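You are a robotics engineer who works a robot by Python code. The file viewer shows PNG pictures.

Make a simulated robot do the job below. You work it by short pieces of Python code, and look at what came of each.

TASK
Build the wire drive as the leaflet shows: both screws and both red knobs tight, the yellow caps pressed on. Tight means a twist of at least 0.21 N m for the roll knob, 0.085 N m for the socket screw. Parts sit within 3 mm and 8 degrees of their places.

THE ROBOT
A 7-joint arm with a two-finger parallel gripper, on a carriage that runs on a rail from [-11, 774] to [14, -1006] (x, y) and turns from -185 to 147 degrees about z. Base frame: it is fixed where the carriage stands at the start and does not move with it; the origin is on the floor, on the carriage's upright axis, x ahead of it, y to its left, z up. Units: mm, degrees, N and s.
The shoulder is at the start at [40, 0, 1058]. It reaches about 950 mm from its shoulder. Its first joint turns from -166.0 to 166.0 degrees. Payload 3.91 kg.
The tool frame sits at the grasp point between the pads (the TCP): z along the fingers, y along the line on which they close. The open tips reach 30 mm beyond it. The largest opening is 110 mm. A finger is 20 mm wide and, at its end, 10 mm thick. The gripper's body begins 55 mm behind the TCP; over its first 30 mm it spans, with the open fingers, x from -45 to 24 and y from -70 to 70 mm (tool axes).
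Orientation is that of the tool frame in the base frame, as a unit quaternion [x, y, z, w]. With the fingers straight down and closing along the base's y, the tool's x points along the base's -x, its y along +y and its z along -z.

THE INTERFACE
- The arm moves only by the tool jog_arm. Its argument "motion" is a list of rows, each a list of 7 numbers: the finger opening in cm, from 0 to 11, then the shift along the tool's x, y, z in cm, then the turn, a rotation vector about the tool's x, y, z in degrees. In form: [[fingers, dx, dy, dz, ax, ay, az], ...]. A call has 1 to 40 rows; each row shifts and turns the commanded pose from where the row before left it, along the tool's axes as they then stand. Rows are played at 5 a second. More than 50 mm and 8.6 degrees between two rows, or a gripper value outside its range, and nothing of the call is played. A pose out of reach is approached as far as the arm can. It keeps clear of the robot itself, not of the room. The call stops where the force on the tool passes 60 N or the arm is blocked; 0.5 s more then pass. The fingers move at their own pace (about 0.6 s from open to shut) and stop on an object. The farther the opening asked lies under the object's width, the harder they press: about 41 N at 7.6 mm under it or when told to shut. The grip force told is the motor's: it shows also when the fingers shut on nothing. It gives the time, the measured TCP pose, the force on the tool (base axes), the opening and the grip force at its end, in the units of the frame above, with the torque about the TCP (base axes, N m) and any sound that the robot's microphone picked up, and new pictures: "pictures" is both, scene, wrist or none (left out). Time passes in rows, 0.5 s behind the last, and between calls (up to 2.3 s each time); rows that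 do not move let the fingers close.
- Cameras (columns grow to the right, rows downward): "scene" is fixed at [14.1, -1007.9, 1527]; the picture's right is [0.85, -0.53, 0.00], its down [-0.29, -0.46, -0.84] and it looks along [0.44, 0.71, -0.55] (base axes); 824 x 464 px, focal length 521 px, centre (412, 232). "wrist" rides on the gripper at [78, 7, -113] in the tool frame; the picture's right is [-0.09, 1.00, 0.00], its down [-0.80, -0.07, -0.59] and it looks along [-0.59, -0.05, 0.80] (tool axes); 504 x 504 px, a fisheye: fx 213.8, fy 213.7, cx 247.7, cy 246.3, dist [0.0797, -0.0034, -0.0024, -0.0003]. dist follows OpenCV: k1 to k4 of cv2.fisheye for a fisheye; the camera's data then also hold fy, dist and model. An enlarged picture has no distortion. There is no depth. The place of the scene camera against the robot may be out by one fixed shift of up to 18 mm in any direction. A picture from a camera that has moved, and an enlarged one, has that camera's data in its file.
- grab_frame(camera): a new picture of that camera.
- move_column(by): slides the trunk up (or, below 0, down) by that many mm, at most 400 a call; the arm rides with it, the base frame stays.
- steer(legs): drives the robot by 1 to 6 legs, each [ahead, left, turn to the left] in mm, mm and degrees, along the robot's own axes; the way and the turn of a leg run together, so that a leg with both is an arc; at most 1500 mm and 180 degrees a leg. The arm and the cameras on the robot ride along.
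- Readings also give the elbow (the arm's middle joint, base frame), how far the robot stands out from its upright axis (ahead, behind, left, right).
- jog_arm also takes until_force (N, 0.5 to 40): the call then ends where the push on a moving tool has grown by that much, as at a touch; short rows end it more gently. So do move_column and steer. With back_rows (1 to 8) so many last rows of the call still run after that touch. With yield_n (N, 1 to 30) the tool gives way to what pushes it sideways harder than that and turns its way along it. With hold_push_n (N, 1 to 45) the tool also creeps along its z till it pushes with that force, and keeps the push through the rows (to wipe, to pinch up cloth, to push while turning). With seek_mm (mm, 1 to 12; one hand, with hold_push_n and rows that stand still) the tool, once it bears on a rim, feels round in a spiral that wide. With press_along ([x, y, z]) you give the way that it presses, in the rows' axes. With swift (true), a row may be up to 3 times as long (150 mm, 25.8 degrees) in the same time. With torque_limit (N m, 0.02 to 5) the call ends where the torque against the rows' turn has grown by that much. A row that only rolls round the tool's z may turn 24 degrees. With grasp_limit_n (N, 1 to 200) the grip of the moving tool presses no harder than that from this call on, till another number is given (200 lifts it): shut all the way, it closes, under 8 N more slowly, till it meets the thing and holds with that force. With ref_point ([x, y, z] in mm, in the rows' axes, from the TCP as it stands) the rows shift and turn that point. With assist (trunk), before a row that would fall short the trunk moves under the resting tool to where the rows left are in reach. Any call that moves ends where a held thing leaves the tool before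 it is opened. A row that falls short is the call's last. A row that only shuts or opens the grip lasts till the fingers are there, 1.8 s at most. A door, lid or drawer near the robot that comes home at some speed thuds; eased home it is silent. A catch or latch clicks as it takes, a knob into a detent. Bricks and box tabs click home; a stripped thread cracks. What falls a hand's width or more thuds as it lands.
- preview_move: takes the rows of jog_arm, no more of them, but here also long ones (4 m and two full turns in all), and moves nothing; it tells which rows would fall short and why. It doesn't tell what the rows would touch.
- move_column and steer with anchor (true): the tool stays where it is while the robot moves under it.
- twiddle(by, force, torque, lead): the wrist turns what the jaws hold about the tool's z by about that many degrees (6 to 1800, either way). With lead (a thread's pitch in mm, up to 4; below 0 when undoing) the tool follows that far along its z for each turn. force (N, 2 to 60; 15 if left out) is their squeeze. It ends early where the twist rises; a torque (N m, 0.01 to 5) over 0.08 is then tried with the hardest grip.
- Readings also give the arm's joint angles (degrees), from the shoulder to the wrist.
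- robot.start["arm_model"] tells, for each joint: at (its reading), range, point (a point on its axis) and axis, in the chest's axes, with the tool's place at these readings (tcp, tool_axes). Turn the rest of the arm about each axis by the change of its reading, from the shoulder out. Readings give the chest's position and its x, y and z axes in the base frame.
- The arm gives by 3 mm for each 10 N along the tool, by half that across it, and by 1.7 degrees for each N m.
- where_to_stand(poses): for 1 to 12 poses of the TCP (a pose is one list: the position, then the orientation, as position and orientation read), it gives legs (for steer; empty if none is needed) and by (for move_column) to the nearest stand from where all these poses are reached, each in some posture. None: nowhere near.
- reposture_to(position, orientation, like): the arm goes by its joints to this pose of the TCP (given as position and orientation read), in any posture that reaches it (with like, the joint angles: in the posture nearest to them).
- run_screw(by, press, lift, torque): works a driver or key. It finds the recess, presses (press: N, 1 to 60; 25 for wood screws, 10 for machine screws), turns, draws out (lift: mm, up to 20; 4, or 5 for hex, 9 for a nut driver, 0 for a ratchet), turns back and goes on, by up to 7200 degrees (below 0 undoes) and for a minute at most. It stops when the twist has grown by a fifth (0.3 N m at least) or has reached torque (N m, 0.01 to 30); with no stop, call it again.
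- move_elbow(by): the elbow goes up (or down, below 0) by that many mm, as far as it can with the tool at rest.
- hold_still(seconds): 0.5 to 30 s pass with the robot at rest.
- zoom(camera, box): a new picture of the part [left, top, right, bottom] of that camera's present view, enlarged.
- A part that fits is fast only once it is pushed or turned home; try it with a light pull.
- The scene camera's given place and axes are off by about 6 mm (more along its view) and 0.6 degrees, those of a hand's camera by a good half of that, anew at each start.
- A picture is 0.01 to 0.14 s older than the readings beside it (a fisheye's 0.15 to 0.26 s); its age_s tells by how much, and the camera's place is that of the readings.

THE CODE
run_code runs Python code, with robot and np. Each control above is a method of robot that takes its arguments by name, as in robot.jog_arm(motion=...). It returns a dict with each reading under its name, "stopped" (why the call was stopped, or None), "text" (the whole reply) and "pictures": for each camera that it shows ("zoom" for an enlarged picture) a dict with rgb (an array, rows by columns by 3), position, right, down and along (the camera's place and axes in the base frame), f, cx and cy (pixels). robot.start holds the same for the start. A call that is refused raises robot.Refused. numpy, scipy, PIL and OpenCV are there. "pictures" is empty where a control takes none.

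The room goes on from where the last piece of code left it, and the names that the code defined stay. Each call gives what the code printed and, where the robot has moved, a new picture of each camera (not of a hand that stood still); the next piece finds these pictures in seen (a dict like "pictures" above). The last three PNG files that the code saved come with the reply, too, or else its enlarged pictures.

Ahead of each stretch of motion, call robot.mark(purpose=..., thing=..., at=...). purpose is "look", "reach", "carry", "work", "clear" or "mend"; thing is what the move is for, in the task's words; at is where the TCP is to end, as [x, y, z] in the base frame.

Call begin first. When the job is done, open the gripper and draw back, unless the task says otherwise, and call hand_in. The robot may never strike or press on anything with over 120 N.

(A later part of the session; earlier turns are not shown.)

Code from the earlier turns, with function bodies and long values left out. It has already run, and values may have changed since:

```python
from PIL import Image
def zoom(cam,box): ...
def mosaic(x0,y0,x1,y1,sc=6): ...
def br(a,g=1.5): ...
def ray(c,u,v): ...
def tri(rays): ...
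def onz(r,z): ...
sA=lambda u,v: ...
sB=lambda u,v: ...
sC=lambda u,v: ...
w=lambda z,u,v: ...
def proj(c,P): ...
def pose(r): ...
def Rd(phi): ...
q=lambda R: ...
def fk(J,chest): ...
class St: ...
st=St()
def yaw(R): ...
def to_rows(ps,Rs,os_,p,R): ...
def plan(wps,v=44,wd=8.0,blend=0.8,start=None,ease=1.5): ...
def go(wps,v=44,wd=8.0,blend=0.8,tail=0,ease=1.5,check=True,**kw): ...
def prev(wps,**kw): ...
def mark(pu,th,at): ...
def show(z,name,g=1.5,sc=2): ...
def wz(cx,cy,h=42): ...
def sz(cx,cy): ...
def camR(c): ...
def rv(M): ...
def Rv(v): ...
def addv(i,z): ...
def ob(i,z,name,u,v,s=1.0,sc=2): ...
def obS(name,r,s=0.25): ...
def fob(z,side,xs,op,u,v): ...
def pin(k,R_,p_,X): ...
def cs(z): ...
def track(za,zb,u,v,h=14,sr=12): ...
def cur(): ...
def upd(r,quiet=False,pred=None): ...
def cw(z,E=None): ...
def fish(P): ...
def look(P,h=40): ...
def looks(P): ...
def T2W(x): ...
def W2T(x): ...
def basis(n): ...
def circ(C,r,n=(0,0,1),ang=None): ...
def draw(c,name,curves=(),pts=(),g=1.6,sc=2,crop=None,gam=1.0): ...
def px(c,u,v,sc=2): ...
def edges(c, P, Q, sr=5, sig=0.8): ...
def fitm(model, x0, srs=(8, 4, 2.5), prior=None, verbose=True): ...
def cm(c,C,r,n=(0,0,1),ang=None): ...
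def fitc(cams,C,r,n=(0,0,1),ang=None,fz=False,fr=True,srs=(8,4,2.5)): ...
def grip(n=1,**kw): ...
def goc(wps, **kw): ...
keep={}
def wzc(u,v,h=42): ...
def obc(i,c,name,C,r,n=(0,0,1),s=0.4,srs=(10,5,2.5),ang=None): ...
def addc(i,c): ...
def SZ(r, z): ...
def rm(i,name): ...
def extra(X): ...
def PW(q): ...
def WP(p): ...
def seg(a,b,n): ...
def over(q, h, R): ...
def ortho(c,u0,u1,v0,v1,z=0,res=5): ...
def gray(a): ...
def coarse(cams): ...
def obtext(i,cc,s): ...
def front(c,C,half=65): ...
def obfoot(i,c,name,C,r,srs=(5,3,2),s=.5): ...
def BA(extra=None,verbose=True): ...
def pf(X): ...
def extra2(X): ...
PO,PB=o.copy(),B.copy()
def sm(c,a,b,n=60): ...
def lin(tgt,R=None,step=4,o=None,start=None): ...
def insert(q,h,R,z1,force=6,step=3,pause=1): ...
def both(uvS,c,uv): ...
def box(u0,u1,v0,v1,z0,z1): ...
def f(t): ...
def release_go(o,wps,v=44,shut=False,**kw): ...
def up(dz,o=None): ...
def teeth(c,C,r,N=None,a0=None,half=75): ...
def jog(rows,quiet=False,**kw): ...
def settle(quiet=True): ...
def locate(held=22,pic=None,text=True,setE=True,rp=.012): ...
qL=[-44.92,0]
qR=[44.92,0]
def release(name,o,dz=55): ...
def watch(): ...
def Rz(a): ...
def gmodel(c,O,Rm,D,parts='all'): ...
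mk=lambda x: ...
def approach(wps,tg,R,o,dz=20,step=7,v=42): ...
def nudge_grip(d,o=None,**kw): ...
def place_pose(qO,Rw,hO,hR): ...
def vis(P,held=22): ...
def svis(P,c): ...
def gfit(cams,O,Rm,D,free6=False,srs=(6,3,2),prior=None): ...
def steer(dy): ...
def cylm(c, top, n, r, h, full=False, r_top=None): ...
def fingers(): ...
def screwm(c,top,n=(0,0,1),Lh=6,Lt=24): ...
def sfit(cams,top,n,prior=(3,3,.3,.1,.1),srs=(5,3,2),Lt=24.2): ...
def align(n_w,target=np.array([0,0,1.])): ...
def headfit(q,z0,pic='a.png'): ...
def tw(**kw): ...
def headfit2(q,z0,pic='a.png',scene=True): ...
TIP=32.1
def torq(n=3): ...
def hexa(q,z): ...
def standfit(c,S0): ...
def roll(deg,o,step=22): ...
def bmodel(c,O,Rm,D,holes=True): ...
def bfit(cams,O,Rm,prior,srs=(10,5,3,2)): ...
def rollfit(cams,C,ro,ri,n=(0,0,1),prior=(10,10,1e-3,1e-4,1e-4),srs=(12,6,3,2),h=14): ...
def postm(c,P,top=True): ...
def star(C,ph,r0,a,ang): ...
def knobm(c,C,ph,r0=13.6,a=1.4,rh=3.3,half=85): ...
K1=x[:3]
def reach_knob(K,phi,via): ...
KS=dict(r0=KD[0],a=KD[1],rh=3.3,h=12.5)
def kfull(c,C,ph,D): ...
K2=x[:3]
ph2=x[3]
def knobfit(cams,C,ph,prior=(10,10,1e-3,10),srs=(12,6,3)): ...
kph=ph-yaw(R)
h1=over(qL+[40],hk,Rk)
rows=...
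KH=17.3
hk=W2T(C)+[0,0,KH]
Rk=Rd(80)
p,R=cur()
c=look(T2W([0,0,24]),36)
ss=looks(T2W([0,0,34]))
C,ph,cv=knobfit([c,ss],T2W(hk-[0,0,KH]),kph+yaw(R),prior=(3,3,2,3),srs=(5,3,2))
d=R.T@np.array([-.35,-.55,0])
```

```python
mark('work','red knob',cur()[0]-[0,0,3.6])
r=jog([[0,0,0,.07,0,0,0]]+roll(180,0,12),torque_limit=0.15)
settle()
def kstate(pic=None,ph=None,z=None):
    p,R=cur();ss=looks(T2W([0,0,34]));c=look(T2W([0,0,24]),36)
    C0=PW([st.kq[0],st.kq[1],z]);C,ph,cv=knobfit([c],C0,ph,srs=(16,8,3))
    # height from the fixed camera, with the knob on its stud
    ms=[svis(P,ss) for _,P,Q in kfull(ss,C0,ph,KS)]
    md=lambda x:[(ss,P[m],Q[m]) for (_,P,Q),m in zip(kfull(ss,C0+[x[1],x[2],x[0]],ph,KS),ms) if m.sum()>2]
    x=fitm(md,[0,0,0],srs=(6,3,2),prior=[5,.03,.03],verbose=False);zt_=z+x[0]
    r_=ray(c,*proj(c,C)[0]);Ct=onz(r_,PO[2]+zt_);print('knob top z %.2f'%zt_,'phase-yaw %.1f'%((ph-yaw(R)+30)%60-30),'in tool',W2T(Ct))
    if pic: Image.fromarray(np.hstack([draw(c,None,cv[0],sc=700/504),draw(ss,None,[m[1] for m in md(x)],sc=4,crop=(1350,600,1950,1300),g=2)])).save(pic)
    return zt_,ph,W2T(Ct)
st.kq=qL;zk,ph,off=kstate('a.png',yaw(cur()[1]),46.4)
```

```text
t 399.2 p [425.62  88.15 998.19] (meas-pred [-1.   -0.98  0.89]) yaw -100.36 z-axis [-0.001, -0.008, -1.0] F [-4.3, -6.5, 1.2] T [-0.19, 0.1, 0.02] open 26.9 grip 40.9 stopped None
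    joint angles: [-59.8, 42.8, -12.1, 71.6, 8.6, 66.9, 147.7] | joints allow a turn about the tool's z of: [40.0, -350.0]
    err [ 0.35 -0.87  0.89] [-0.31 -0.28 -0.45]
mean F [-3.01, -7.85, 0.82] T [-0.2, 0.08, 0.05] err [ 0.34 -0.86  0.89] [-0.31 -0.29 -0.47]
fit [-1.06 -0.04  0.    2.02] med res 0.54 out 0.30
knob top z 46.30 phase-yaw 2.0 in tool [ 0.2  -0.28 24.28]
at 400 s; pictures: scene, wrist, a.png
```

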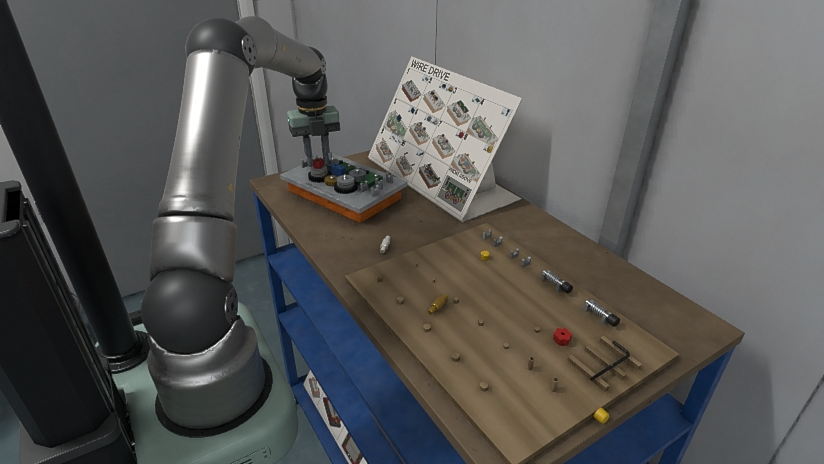

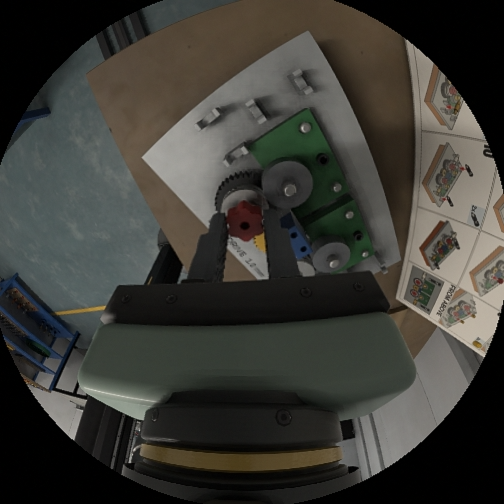

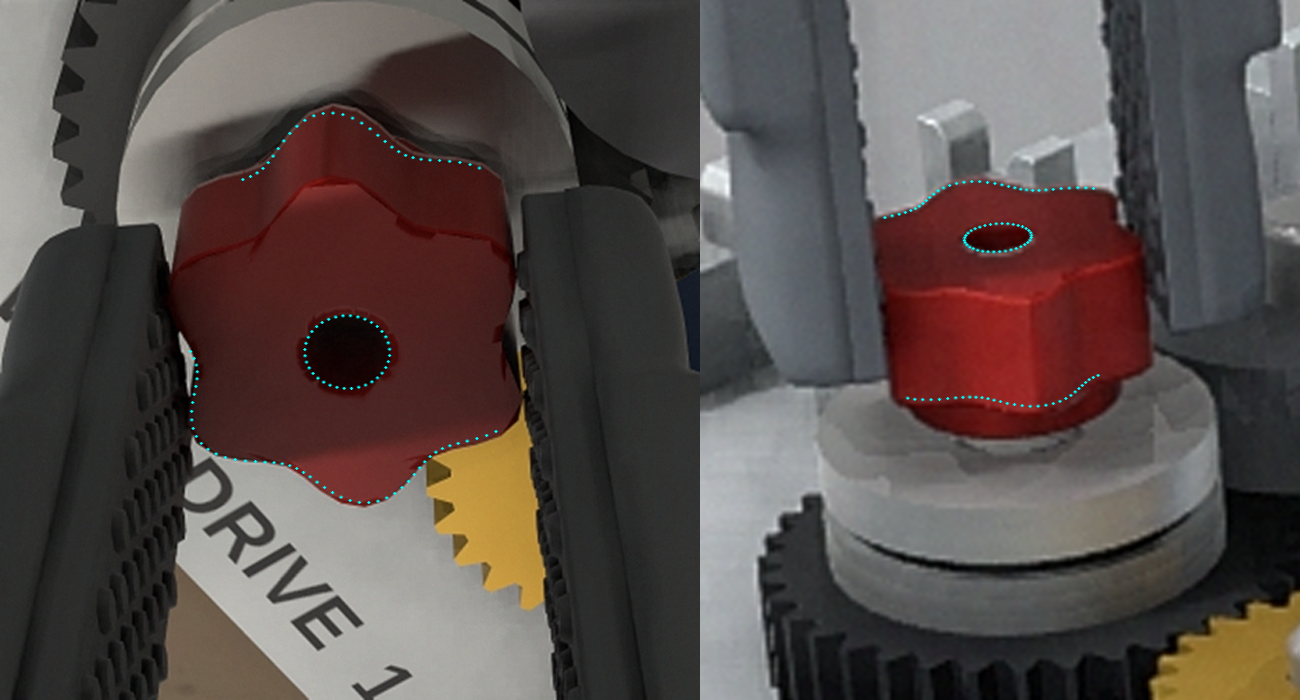

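```python
def kstate(pic=None,ph=None,z=None,zfit=True):
    p,R=cur();ss=looks(PW([st.kq[0],st.kq[1],38]));c=look(T2W([0,0,24]),36)
    C0=PW([st.kq[0],st.kq[1],z]);C,ph,cv=knobfit([c],T2W([0,-.1,W2T(C0)[2]]),ph,srs=(24,12,6,3))
    ms=[svis(P,ss) for _,P,Q in kfull(ss,C0,ph,KS)]
    md=lambda x:[(ss,P[m],Q[m]) for (_,P,Q),m in zip(kfull(ss,C0+[x[1],x[2],x[0]],ph,KS),ms) if m.sum()>2]
    x=fitm(md,[0,0,0],srs=(5,3,2),prior=[5,.03,.03],verbose=False) if zfit and sum(m.sum() for m in ms)>25 else np.zeros(3);zt_=z+x[0]
    r_=ray(c,*proj(c,C)[0]);Ct=onz(r_,PO[2]+zt_);print('knob top z %.2f'%zt_,'phase-yaw %.1f'%((ph-yaw(R)+30)%60-30),'in tool',W2T(Ct))
    if pic: Image.fromarray(np.hstack([draw(c,None,cv[0],sc=700/504),draw(ss,None,[m[1] for m in md(x)],sc=4,crop=(1350,600,1950,1300),g=2)])).save(pic)
    return zt_,ph,W2T(Ct)
def stroke(zk,ph,back=240,fwd=240,lim=0.15,dz=0.):
    F=np.array(st.r.get('mean force') or st.r['wrist_force']);p,R=cur();d=R.T@np.array([F[0]*.15,F[1]*.15,0])
    jog([[3.45,0,0,0,0,0,0],[3.45,d[0]/10,d[1]/10,dz/10,0,0,0]]+roll(-back,34.5,22),quiet=True);settle()
    zk,ph,off=kstate('a.png',ph,zk)
    dphi=(ph-yaw(cur()[1])+30)%60-30
    d=np.clip([off[0],off[1]+.14,off[2]-25.2],-2.5,2.5)
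    jog([[3.45,d[0]/10,d[1]/10,d[2]/10,0,0,float(np.clip(-dphi,-8,8))],[0]*7,[0]*7],quiet=True);y0=yaw(cur()[1]);print(' grip',st.r['opening'],st.r['mean force'] if 'mean force' in st.r else st.r['wrist_force'],st.r['joint angles'][6])
    r=jog([[0,0,0,.05,0,0,0]]+roll(fwd,0,15),torque_limit=lim,quiet=True);turned=(y0-yaw(cur()[1]))%360
    print(' turned %.0f'%turned,r['wrist_force'],r['wrist_torque'],r['stopped'],[l for l in r['text'].split('\n') if 'sound' in l],r['joint angles'][6])
    return zk-turned/360,yaw(cur()[1]),r['stopped']
zk,ph,sp_=stroke(zk,ph,dz=-.6)
if not sp_: zk,ph,sp_=stroke(zk,ph)
```

```text
mean F [0.03, -0.38, -0.17] T [0.02, 0.0, 0.04] err [0.41 1.2  0.14] [ 0.08 -0.38 -0.11]
fit [-0.79 -0.11  0.   -1.41] med res 0.86 out 0.43
knob top z 46.46 phase-yaw 0.2 in tool [-0.44  0.5  24.16]
 grip 27.2 [1.52, 0.44, 0.15] -70.1
 turned 240 [-0.8, -4.5, 0.2] [0.01, 0.0, 0.04] None [] 146.6
mean F [0.11, 0.17, -0.35] T [0.03, -0.03, 0.01] err [1.55 0.59 0.91] [ 0.18 -0.25 -0.15]
fit [0.21 0.9  0.   1.42] med res 0.55 out 0.32
knob top z 45.76 phase-yaw 1.4 in tool [-0.43 -0.93 26.08]
 grip 27.2 [-0.92, -0.4, 1.47] -72.0
 turned 240 [1.5, -3.0, 2.4] [-0.01, 0.0, 0.0] None [] 145.1
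at 418 s; pictures: scene, wrist, a.png
```

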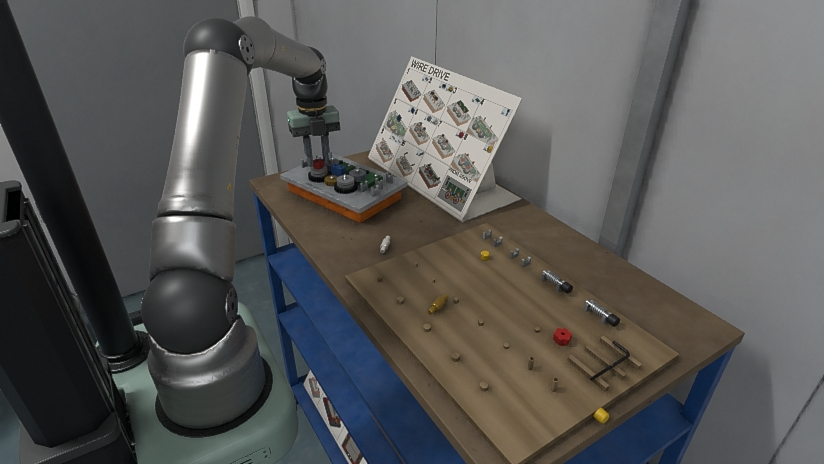

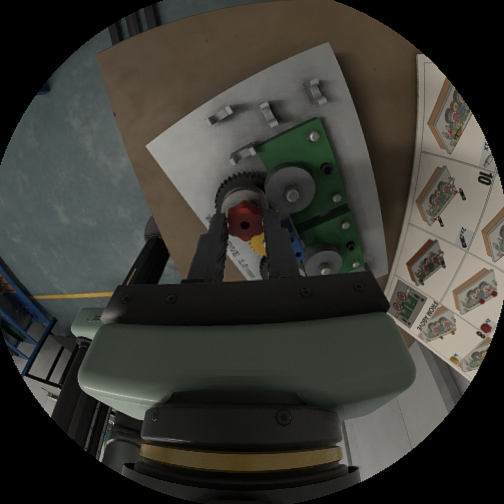

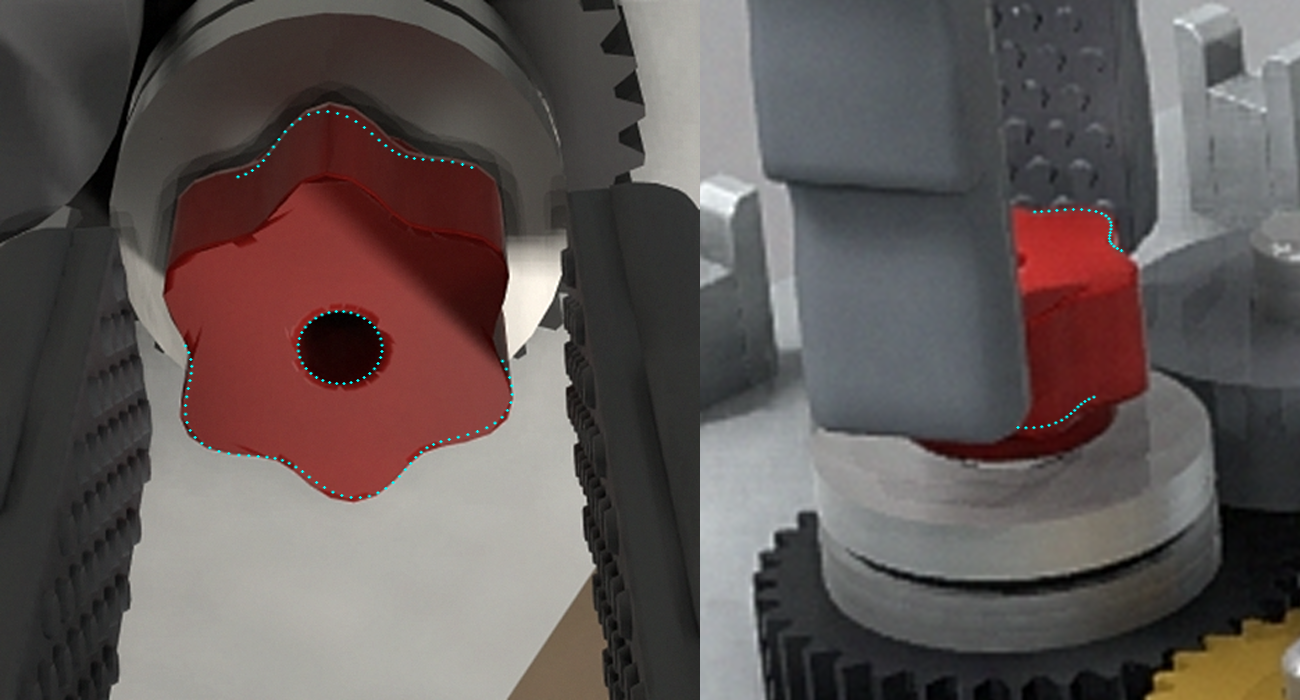

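```python
for i in range(4):
    if sp_: break
    zk,ph,sp_=stroke(zk,ph,dz=.2)
print(zk)
```

```text
mean F [-0.38, -0.01, 0.38] T [0.02, -0.02, 0.0] err [ 0.79  0.96 -0.5 ] [ 0.11 -0.38  0.05]
fit [-0.09  0.14  0.   -2.03] med res 0.65 out 0.41
knob top z 45.25 phase-yaw -2.4 in tool [-0.06 -0.15 23.69]
 grip 27.3 [0.17, 0.43, -0.13] -70.0
 turned 240 [0.6, -4.8, -0.8] [-0.02, -0.03, 0.03] None [] 146.9
mean F [-0.14, -0.06, 0.26] T [0.0, 0.01, -0.01] err [1.27 1.39 0.78] [ 0.21 -0.28 -0.23]
fit [-0.4   1.32  0.    0.52] med res 0.75 out 0.42
knob top z 44.43 phase-yaw 0.5 in tool [-1.26 -0.84 26.47]
 grip 27.3 [-0.55, -2.51, 1.1] -70.6
 turned 240 [0.9, -6.4, 0.9] [-0.04, 0.0, 0.07] None [] 146.4
mean F [-0.16, 0.18, -0.4] T [0.02, -0.01, -0.02] err [ 0.    2.07 -0.03] [ 0.19 -0.2  -0.13]
fit [ 0.09  0.17  0.   -0.98] med res 0.64 out 0.43
knob top z 43.78 phase-yaw -1.0 in tool [-0.04 -0.29 24.39]
 grip 26.9 [0.54, 0.54, -0.03] -70.0
 turned 240 [0.0, -4.6, -0.1] [0.02, -0.04, 0.01] None [] 147.4
mean F [-0.29, -0.1, -0.04] T [0.0, 0.0, -0.01] err [ 0.58  1.03 -0.16] [-0.07 -0.18 -0.12]
fit [ 0.31  1.13  0.   -2.75] med res 0.59 out 0.39
knob top z 43.10 phase-yaw -2.8 in tool [-0.52 -1.16 25.04]
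 grip 27.5 [0.13, 0.4, -0.46] -67.4
 turned 56 [0.0, 0.1, 0.6] [0.04, 0.02, -0.17] stopped in row 7: the torque grew by the amount asked; the commanded pose is now the measured one [] -17.3
42.94707381976479
at 451 s; pictures: scene, wrist, a.png
```

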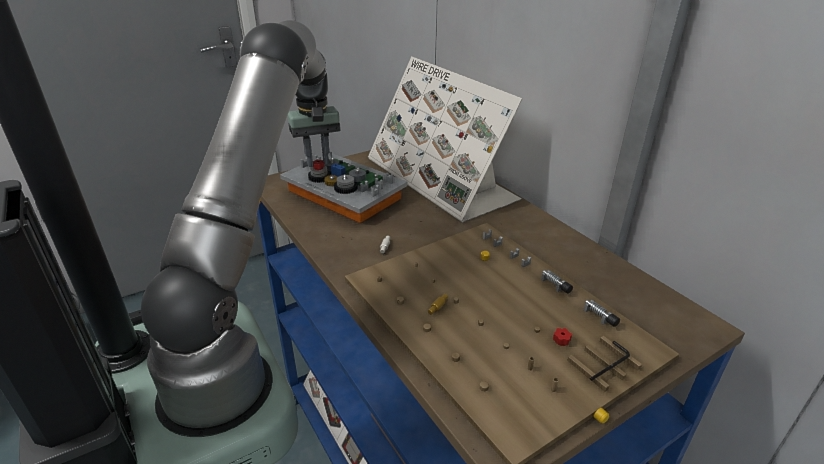

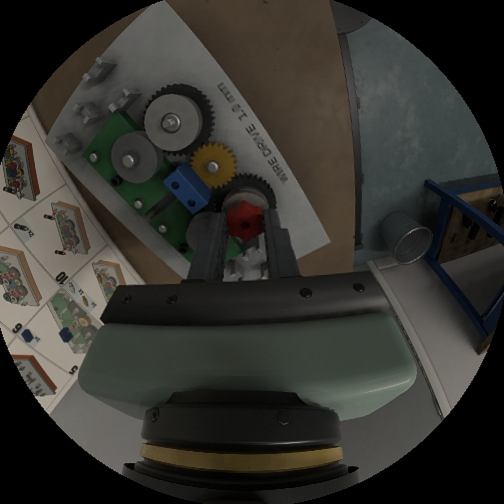

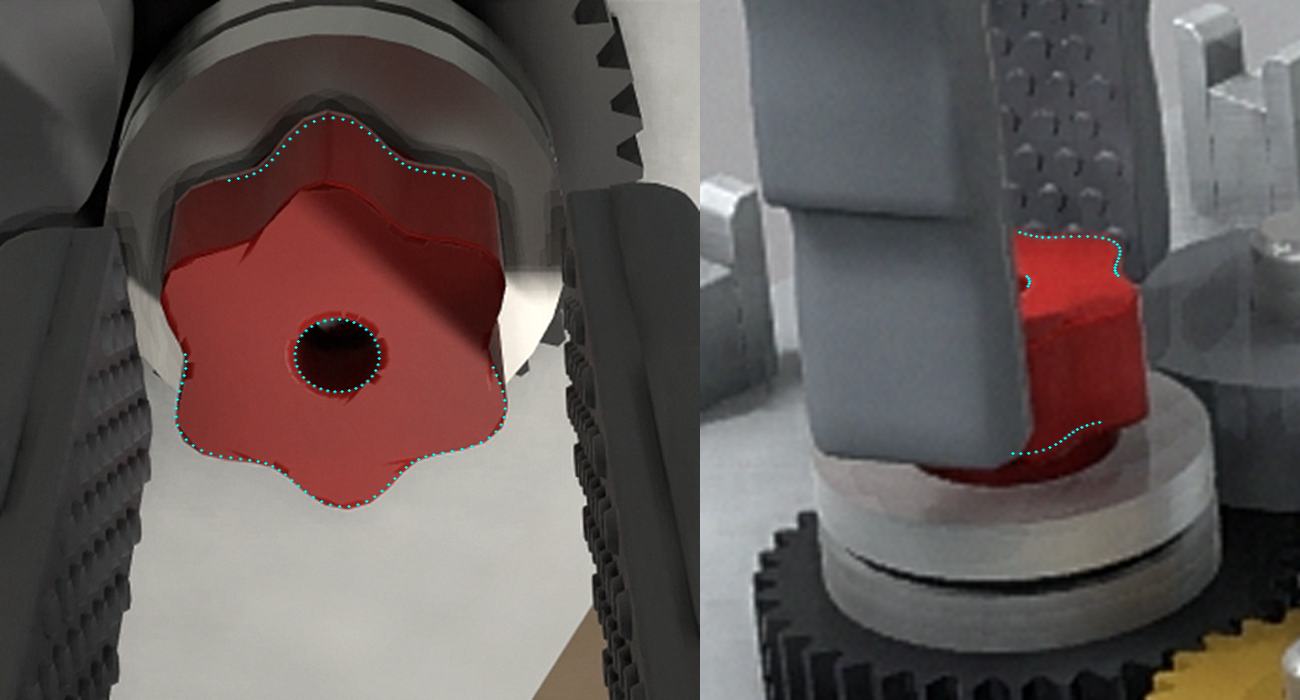

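```python
mark('work','red knob',cur()[0])
def tighten(aim=0.32,step=2.5,nmax=8):
    out=[]
    for i in range(nmax):
        y0=yaw(cur()[1])
        r=jog([[0,0,0,0,0,0,step]]*2+[[0]*7],quiet=True)
        T=r['wrist_torque'][2];out.append(T)
        print(i,'yaw %.1f -> %.1f'%(y0,yaw(cur()[1])),r['wrist_torque'],r['wrist_force'],r['opening'],r['stopped'],[l for l in r['text'].split('\n') if 'sound' in l])
        if T>=aim or any('sound' in l for l in r['text'].split('\n')): break
    return out
tighten(nmax=4)
```

```text
0 yaw 80.5 -> 76.3 [0.0, -0.01, 0.18] [0.3, 0.2, 0.1] 27.5 None []
1 yaw 76.3 -> 71.4 [-0.04, 0.21, 0.23] [1.5, -0.8, 0.6] 27.5 None []
2 yaw 71.4 -> 66.3 [-0.03, 0.03, 0.34] [-0.3, -0.2, 1.1] 27.5 None []
at 453 s; pictures: scene, wrist
```

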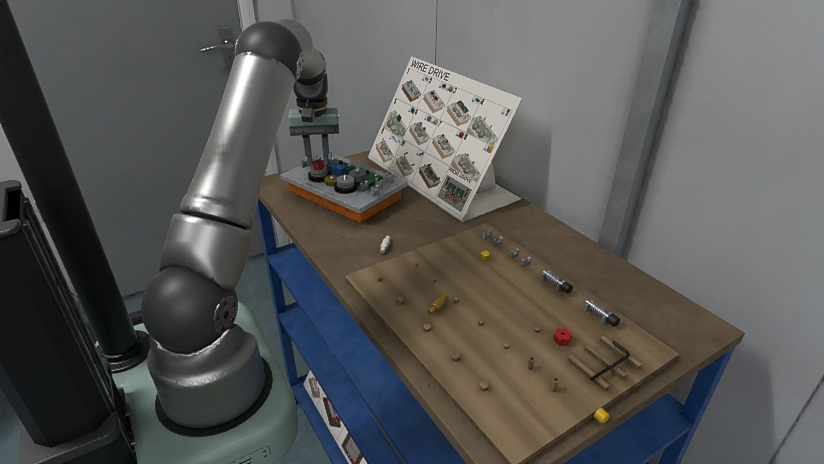

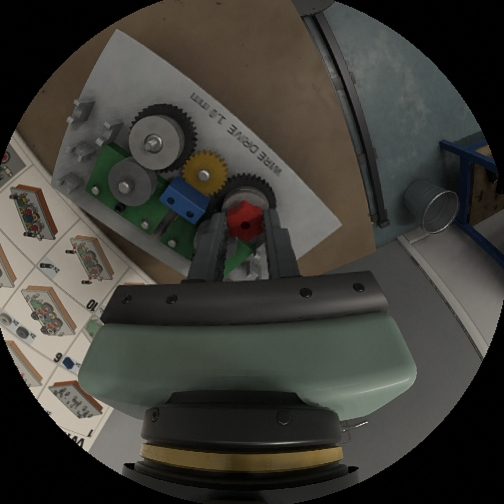

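```python
ss=looks(K2)
Rk2=Rd(85);Tk=K2+[0,0,TIP-7.0]
fc=[seg(Tk+Rk2@np.array(a),Tk+Rk2@np.array(b),12)[0] for s in(-1,1) for a,b in [([-10,21*s,TIP],[10,21*s,TIP]),([-10,31*s,TIP],[10,31*s,TIP]),([-10,21*s,TIP],[-10,31*s,TIP]),([10,21*s,TIP],[10,31*s,TIP])]]
draw(ss,'a.png',fc+[circ(K2,15)],sc=2,g=1.8)
print(ss['rgb'].shape)
```

```text
(464, 824, 3)
at 453 s; pictures: a.png
```

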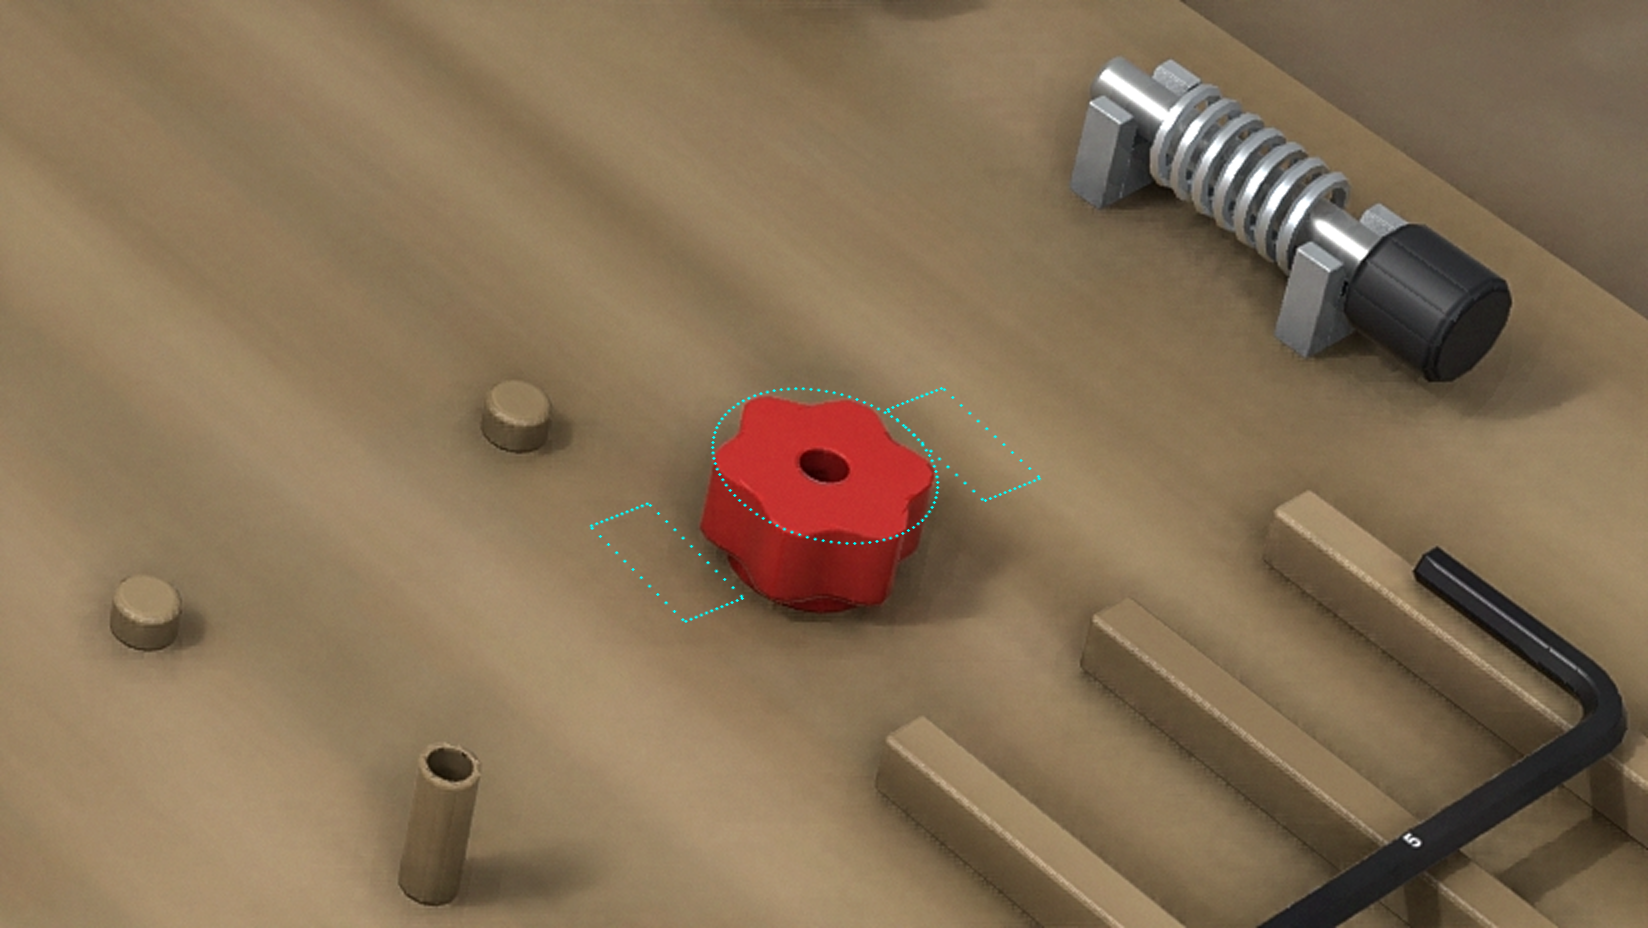

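```python
release('red knob',36)
reach_knob(K2,85,np.array([500,-300,1045.]))
c=look(K2,40);ss=looks(K2)
C,ph,cv=knobfit([c,ss],K2,ph2)
print(C,ph,W2T(C),yaw(cur()[1]))
Image.fromarray(np.hstack([draw(c,None,cv[0],sc=700/504),draw(ss,None,cv[1],sc=4,crop=(1300,580,2000,1280),g=2)])).save('a.png')
```

```text
23 every row is in reach
t 458.8 p [ 560.15 -601.79  933.46] (meas-pred [-1.2  -0.74  0.5 ]) yaw 84.71 z-axis [0.002, -0.002, -1.0] F [0.1, -0.5, -0.1] T [0.04, 0.0, 0.04] open 42.4 grip 0.0 stopped None
    joint angles: [28.3, 36.1, 11.0, 95.1, -8.7, 49.5, -98.6] | joints allow a turn about the tool's z of: [320.0, -110.0]
    err [ 4.02  0.58 -0.22] [-0.04 -0.11  0.12]
mean F [0.14, 0.13, 0.0] T [0.0, -0.01, -0.02] err [ 4.02  0.58 -0.21] [-0.04 -0.11  0.11]
fit [-0.37 -0.27  0.    0.11] med res 0.40 out 0.19
[ 560.93 -601.34  907.89] -34.83419385865321 [-0.58 -0.72 25.59] 84.70044833103377
at 459 s; pictures: scene, wrist, a.png
```

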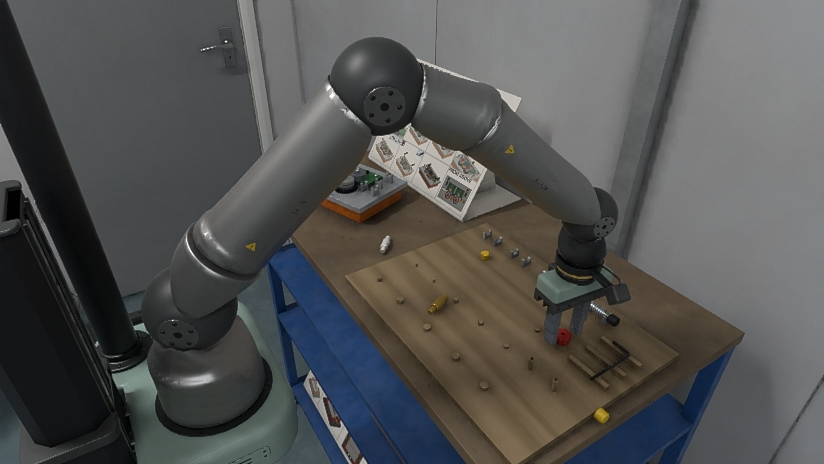

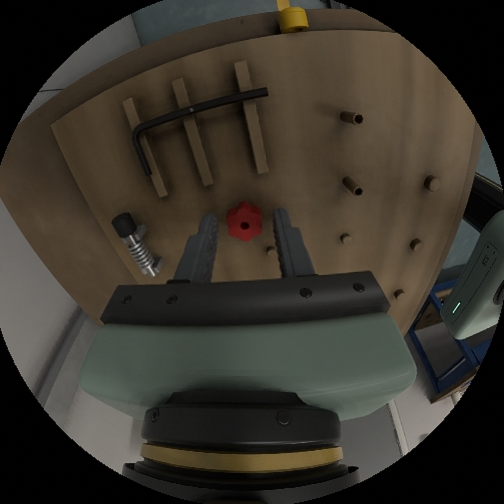

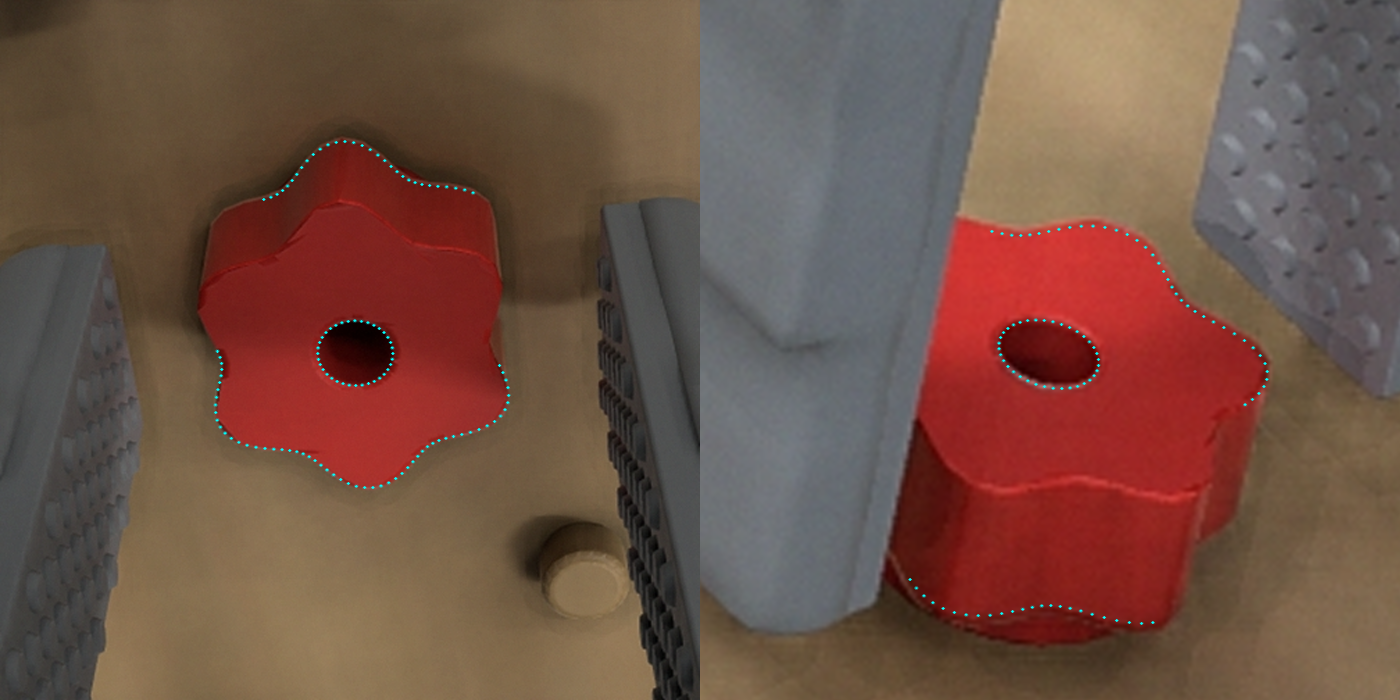

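```python
keep['cap2b']=look(np.array([506.6,-735.7,886]),30);keep['spr2d']=look(np.array([663,-585,904.]),42)
d=W2T(C)-[0,-.14,25.2]
nudge_grip(d);settle()
c=look(T2W([0,0,25]),36);ss=looks(C)
C2,ph,cv=knobfit([c,ss],C,ph,prior=(10,10,.5,10))
hk=W2T(C2)+[0,0,17.3];print(hk,ph-yaw(cur()[1]))
Image.fromarray(np.hstack([draw(c,None,cv[0],sc=700/504),draw(keep['cap2b'],None,[],sc=700/504)])).save('a.png')
```

```text
t 460.3 p [ 560.66 -601.22  933.23] (meas-pred [-0.13  0.1   0.23]) yaw 84.70 z-axis [0.0, -0.002, -1.0] F [0.0, -0.3, 0.4] T [-0.02, 0.0, 0.01] open 27.3 grip 40.5 stopped None
    mean force: [0.17, 0.01, -0.09] | joint angles: [28.2, 36.1, 11.0, 95.1, -8.7, 49.5, -98.5] | joints allow a turn about the tool's z of: [320.0, -110.0]
    err [3.91 0.69 0.01] [-0.05 -0.03  0.11]
mean F [0.45, -0.02, 0.19] T [0.0, 0.02, 0.05] err [3.91 0.69 0.01] [-0.05 -0.03  0.11]
fit [-0.26 -0.16  0.2  -0.15] med res 0.41 out 0.28
[ 0.25 -0.05 42.5 ] -119.68958588369412
at 461 s; pictures: scene, wrist, a.png
```

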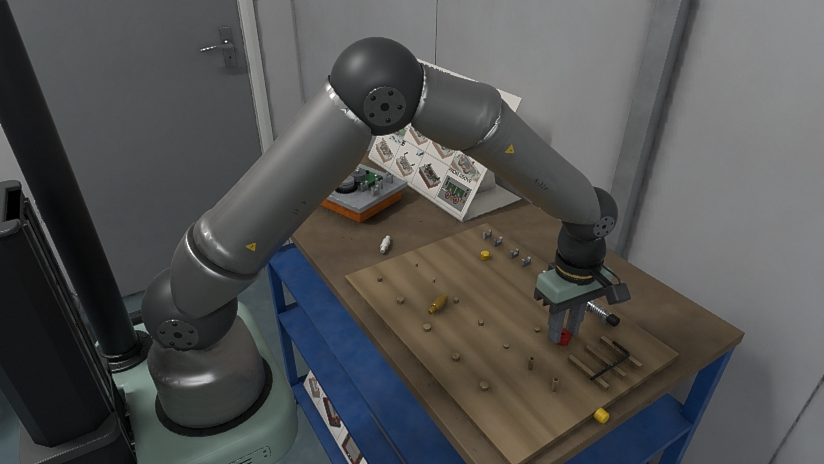

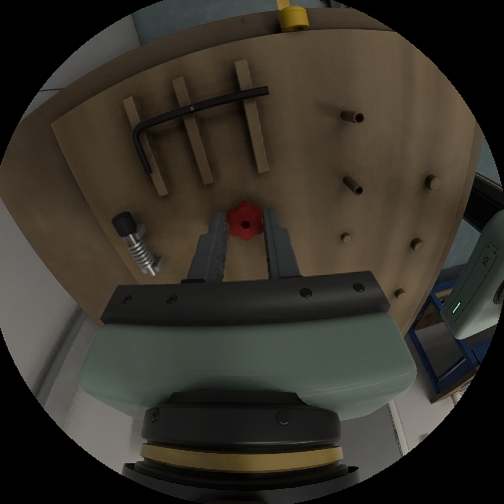

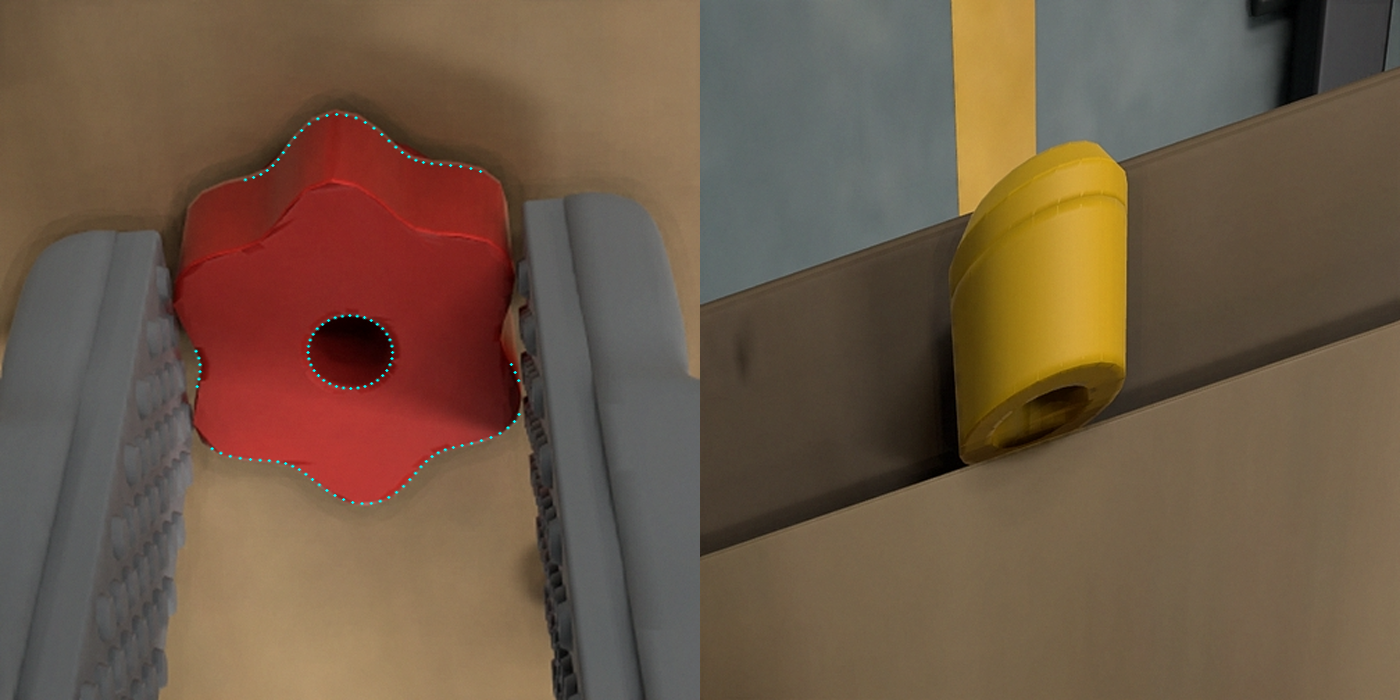

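```python
Rk=Rd(100);tg=over(list(qR)+[40],hk,Rk);p,R=cur()
mark('carry','red knob',over(list(qR)+[29.6],hk,Rk))
rows=approach([(p+[0,0,55],R,0),(np.array([510,-300,1045.]),Rd(93),0)],tg,Rk,0,dz=14,step=7,v=46)
print(len(rows),robot.preview_move(motion=rows)['text']);jog(rows);settle()
locate(held=17,pic='b.png')
c=look(T2W([0,0,25]),36);ss=looks(T2W([0,0,35]))
C2,ph,cv=knobfit([c,ss],T2W(hk-[0,0,17.3]),yaw(cur()[1]),prior=(10,10,.5,10))
print(W2T(C2)+[0,0,17.3],WP(C2))
Image.fromarray(np.hstack([draw(c,None,cv[0],sc=700/504),draw(ss,None,cv[1]+[circ(PW(list(qR)+[36]),4)],sc=4,crop=(1300,580,2000,1280),g=2)])).save('a.png')
```

```text
20 every row is in reach
t 465.2 p [ 456.88    3.12 1011.77] (meas-pred [-0.37 -1.04  1.65]) yaw 99.90 z-axis [-0.001, -0.0, -1.0] F [-0.5, -0.6, -1.2] T [0.04, 0.02, 0.0] open 27.3 grip 41.1 stopped None
    joint angles: [-28.1, 36.9, 26.0, 82.9, -17.0, 64.2, -43.1] | joints allow a turn about the tool's z of: [260.0, -150.0]
    err [ 2.32 -0.49  1.02] [-0.07  0.06  0.02]
mean F [-0.04, 0.09, -0.57] T [0.0, 0.01, 0.04] err [ 2.16 -0.56  1.06] [-0.08  0.06  0.1 ]
locate [-0.18 -0.31 -0.65  0.01  0.    0.03] ncc 0.99 med [(0, 0.32), (1, 0.29), (4, 0.42), (5, 1.0), (6, 0.28), (7, 0.16)]
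fit [-0.03  0.58 -0.93  1.24] med res 0.50 out 0.25
[-0.33 -0.12 43.43] [45.42 -0.95 57.37]
at 466 s; pictures: scene, wrist, b.png, a.png
```

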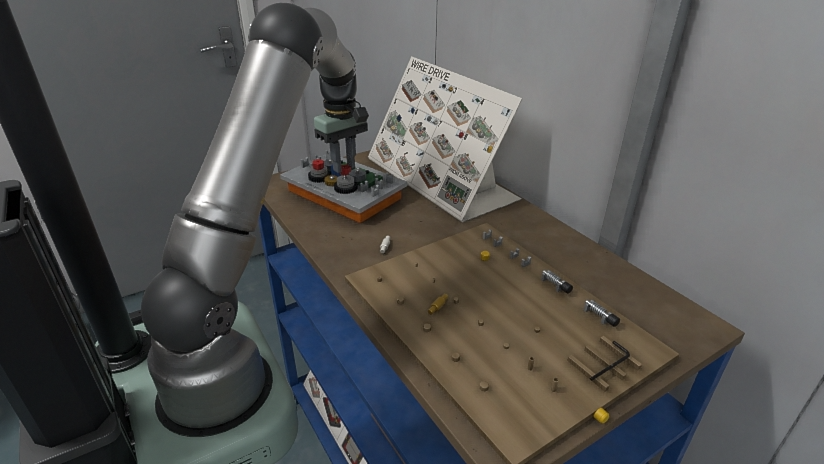

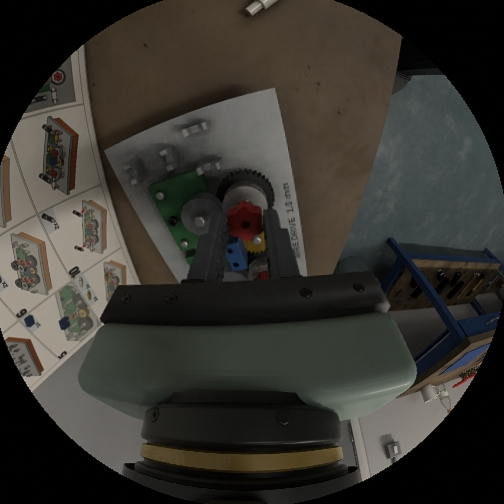

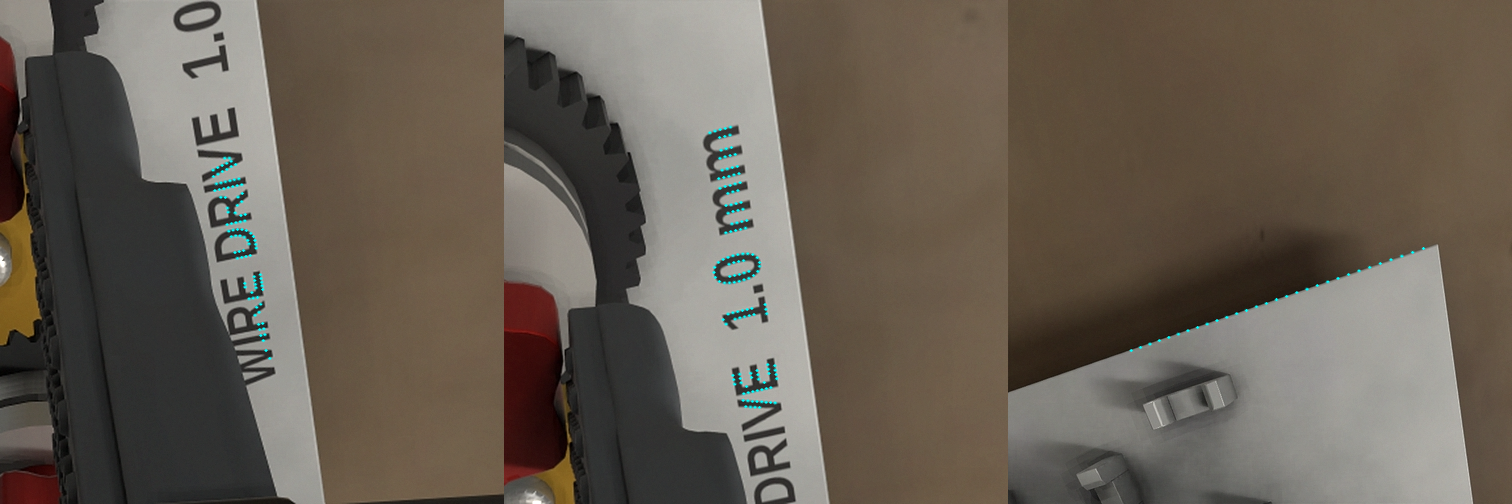

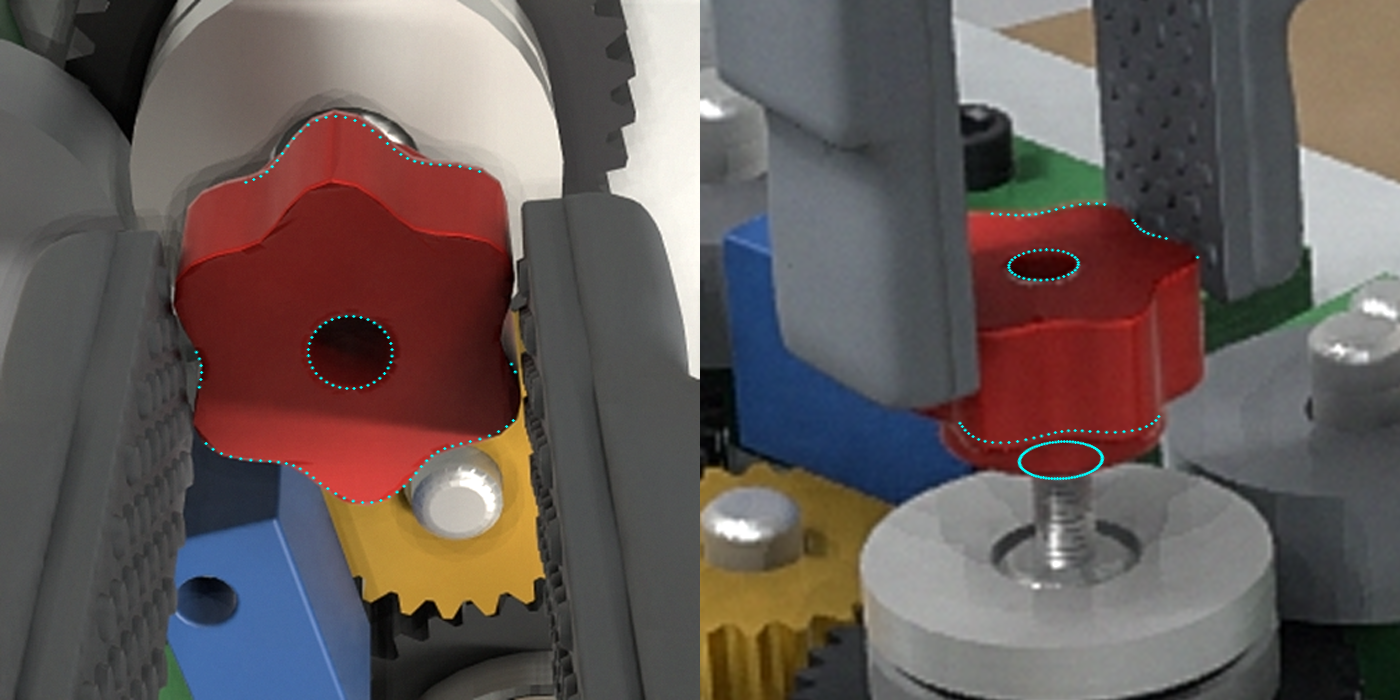

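```python
hk=np.array([0.1,-0.08,42.7])
r=insert(qR,hk,Rk,29.0,force=4,step=1.5);settle();print(WP(T2W(hk)))
st.kq=qR
zk,ph,off=kstate('a.png',yaw(cur()[1]),WP(T2W(hk))[2]+17.3)
```

```text
t 468.1 p [ 456.85    4.04 1001.54] (meas-pred None) yaw 99.97 z-axis [-0.003, -0.003, -1.0] F [0.5, -3.5, -0.6] T [-0.08, -0.04, -0.02] open 27.3 grip 41.2 stopped stopped in row 10: the force on the tool changed by as much as was asked; the commanded pose now lies on the row's line, as far along as the tool got
    joint angles: [-28.4, 37.7, 25.7, 83.3, -17.4, 63.3, -42.7] | joints allow a turn about the tool's z of: [260.0, -150.0] | stopped in row 10: the force on the tool changed by as much as was asked; the commanded pose now lies on the row's line, as far along as the tool got
    err [0. 0. 0.] [0. 0. 0.]
held at [44.79 -0.5  31.14]
mean F [0.79, -3.3, 0.48] T [-0.1, -0.02, 0.02] err [-0.09  0.01  0.01] [ 0.01 -0.   -0.  ]
[44.76 -0.55 31.14]
fit [-0.02 -0.23  0.    0.53] med res 0.36 out 0.18
knob top z 46.93 phase-yaw 0.5 in tool [-0.67 -0.15 26.91]
at 469 s; pictures: scene, wrist, a.png
```

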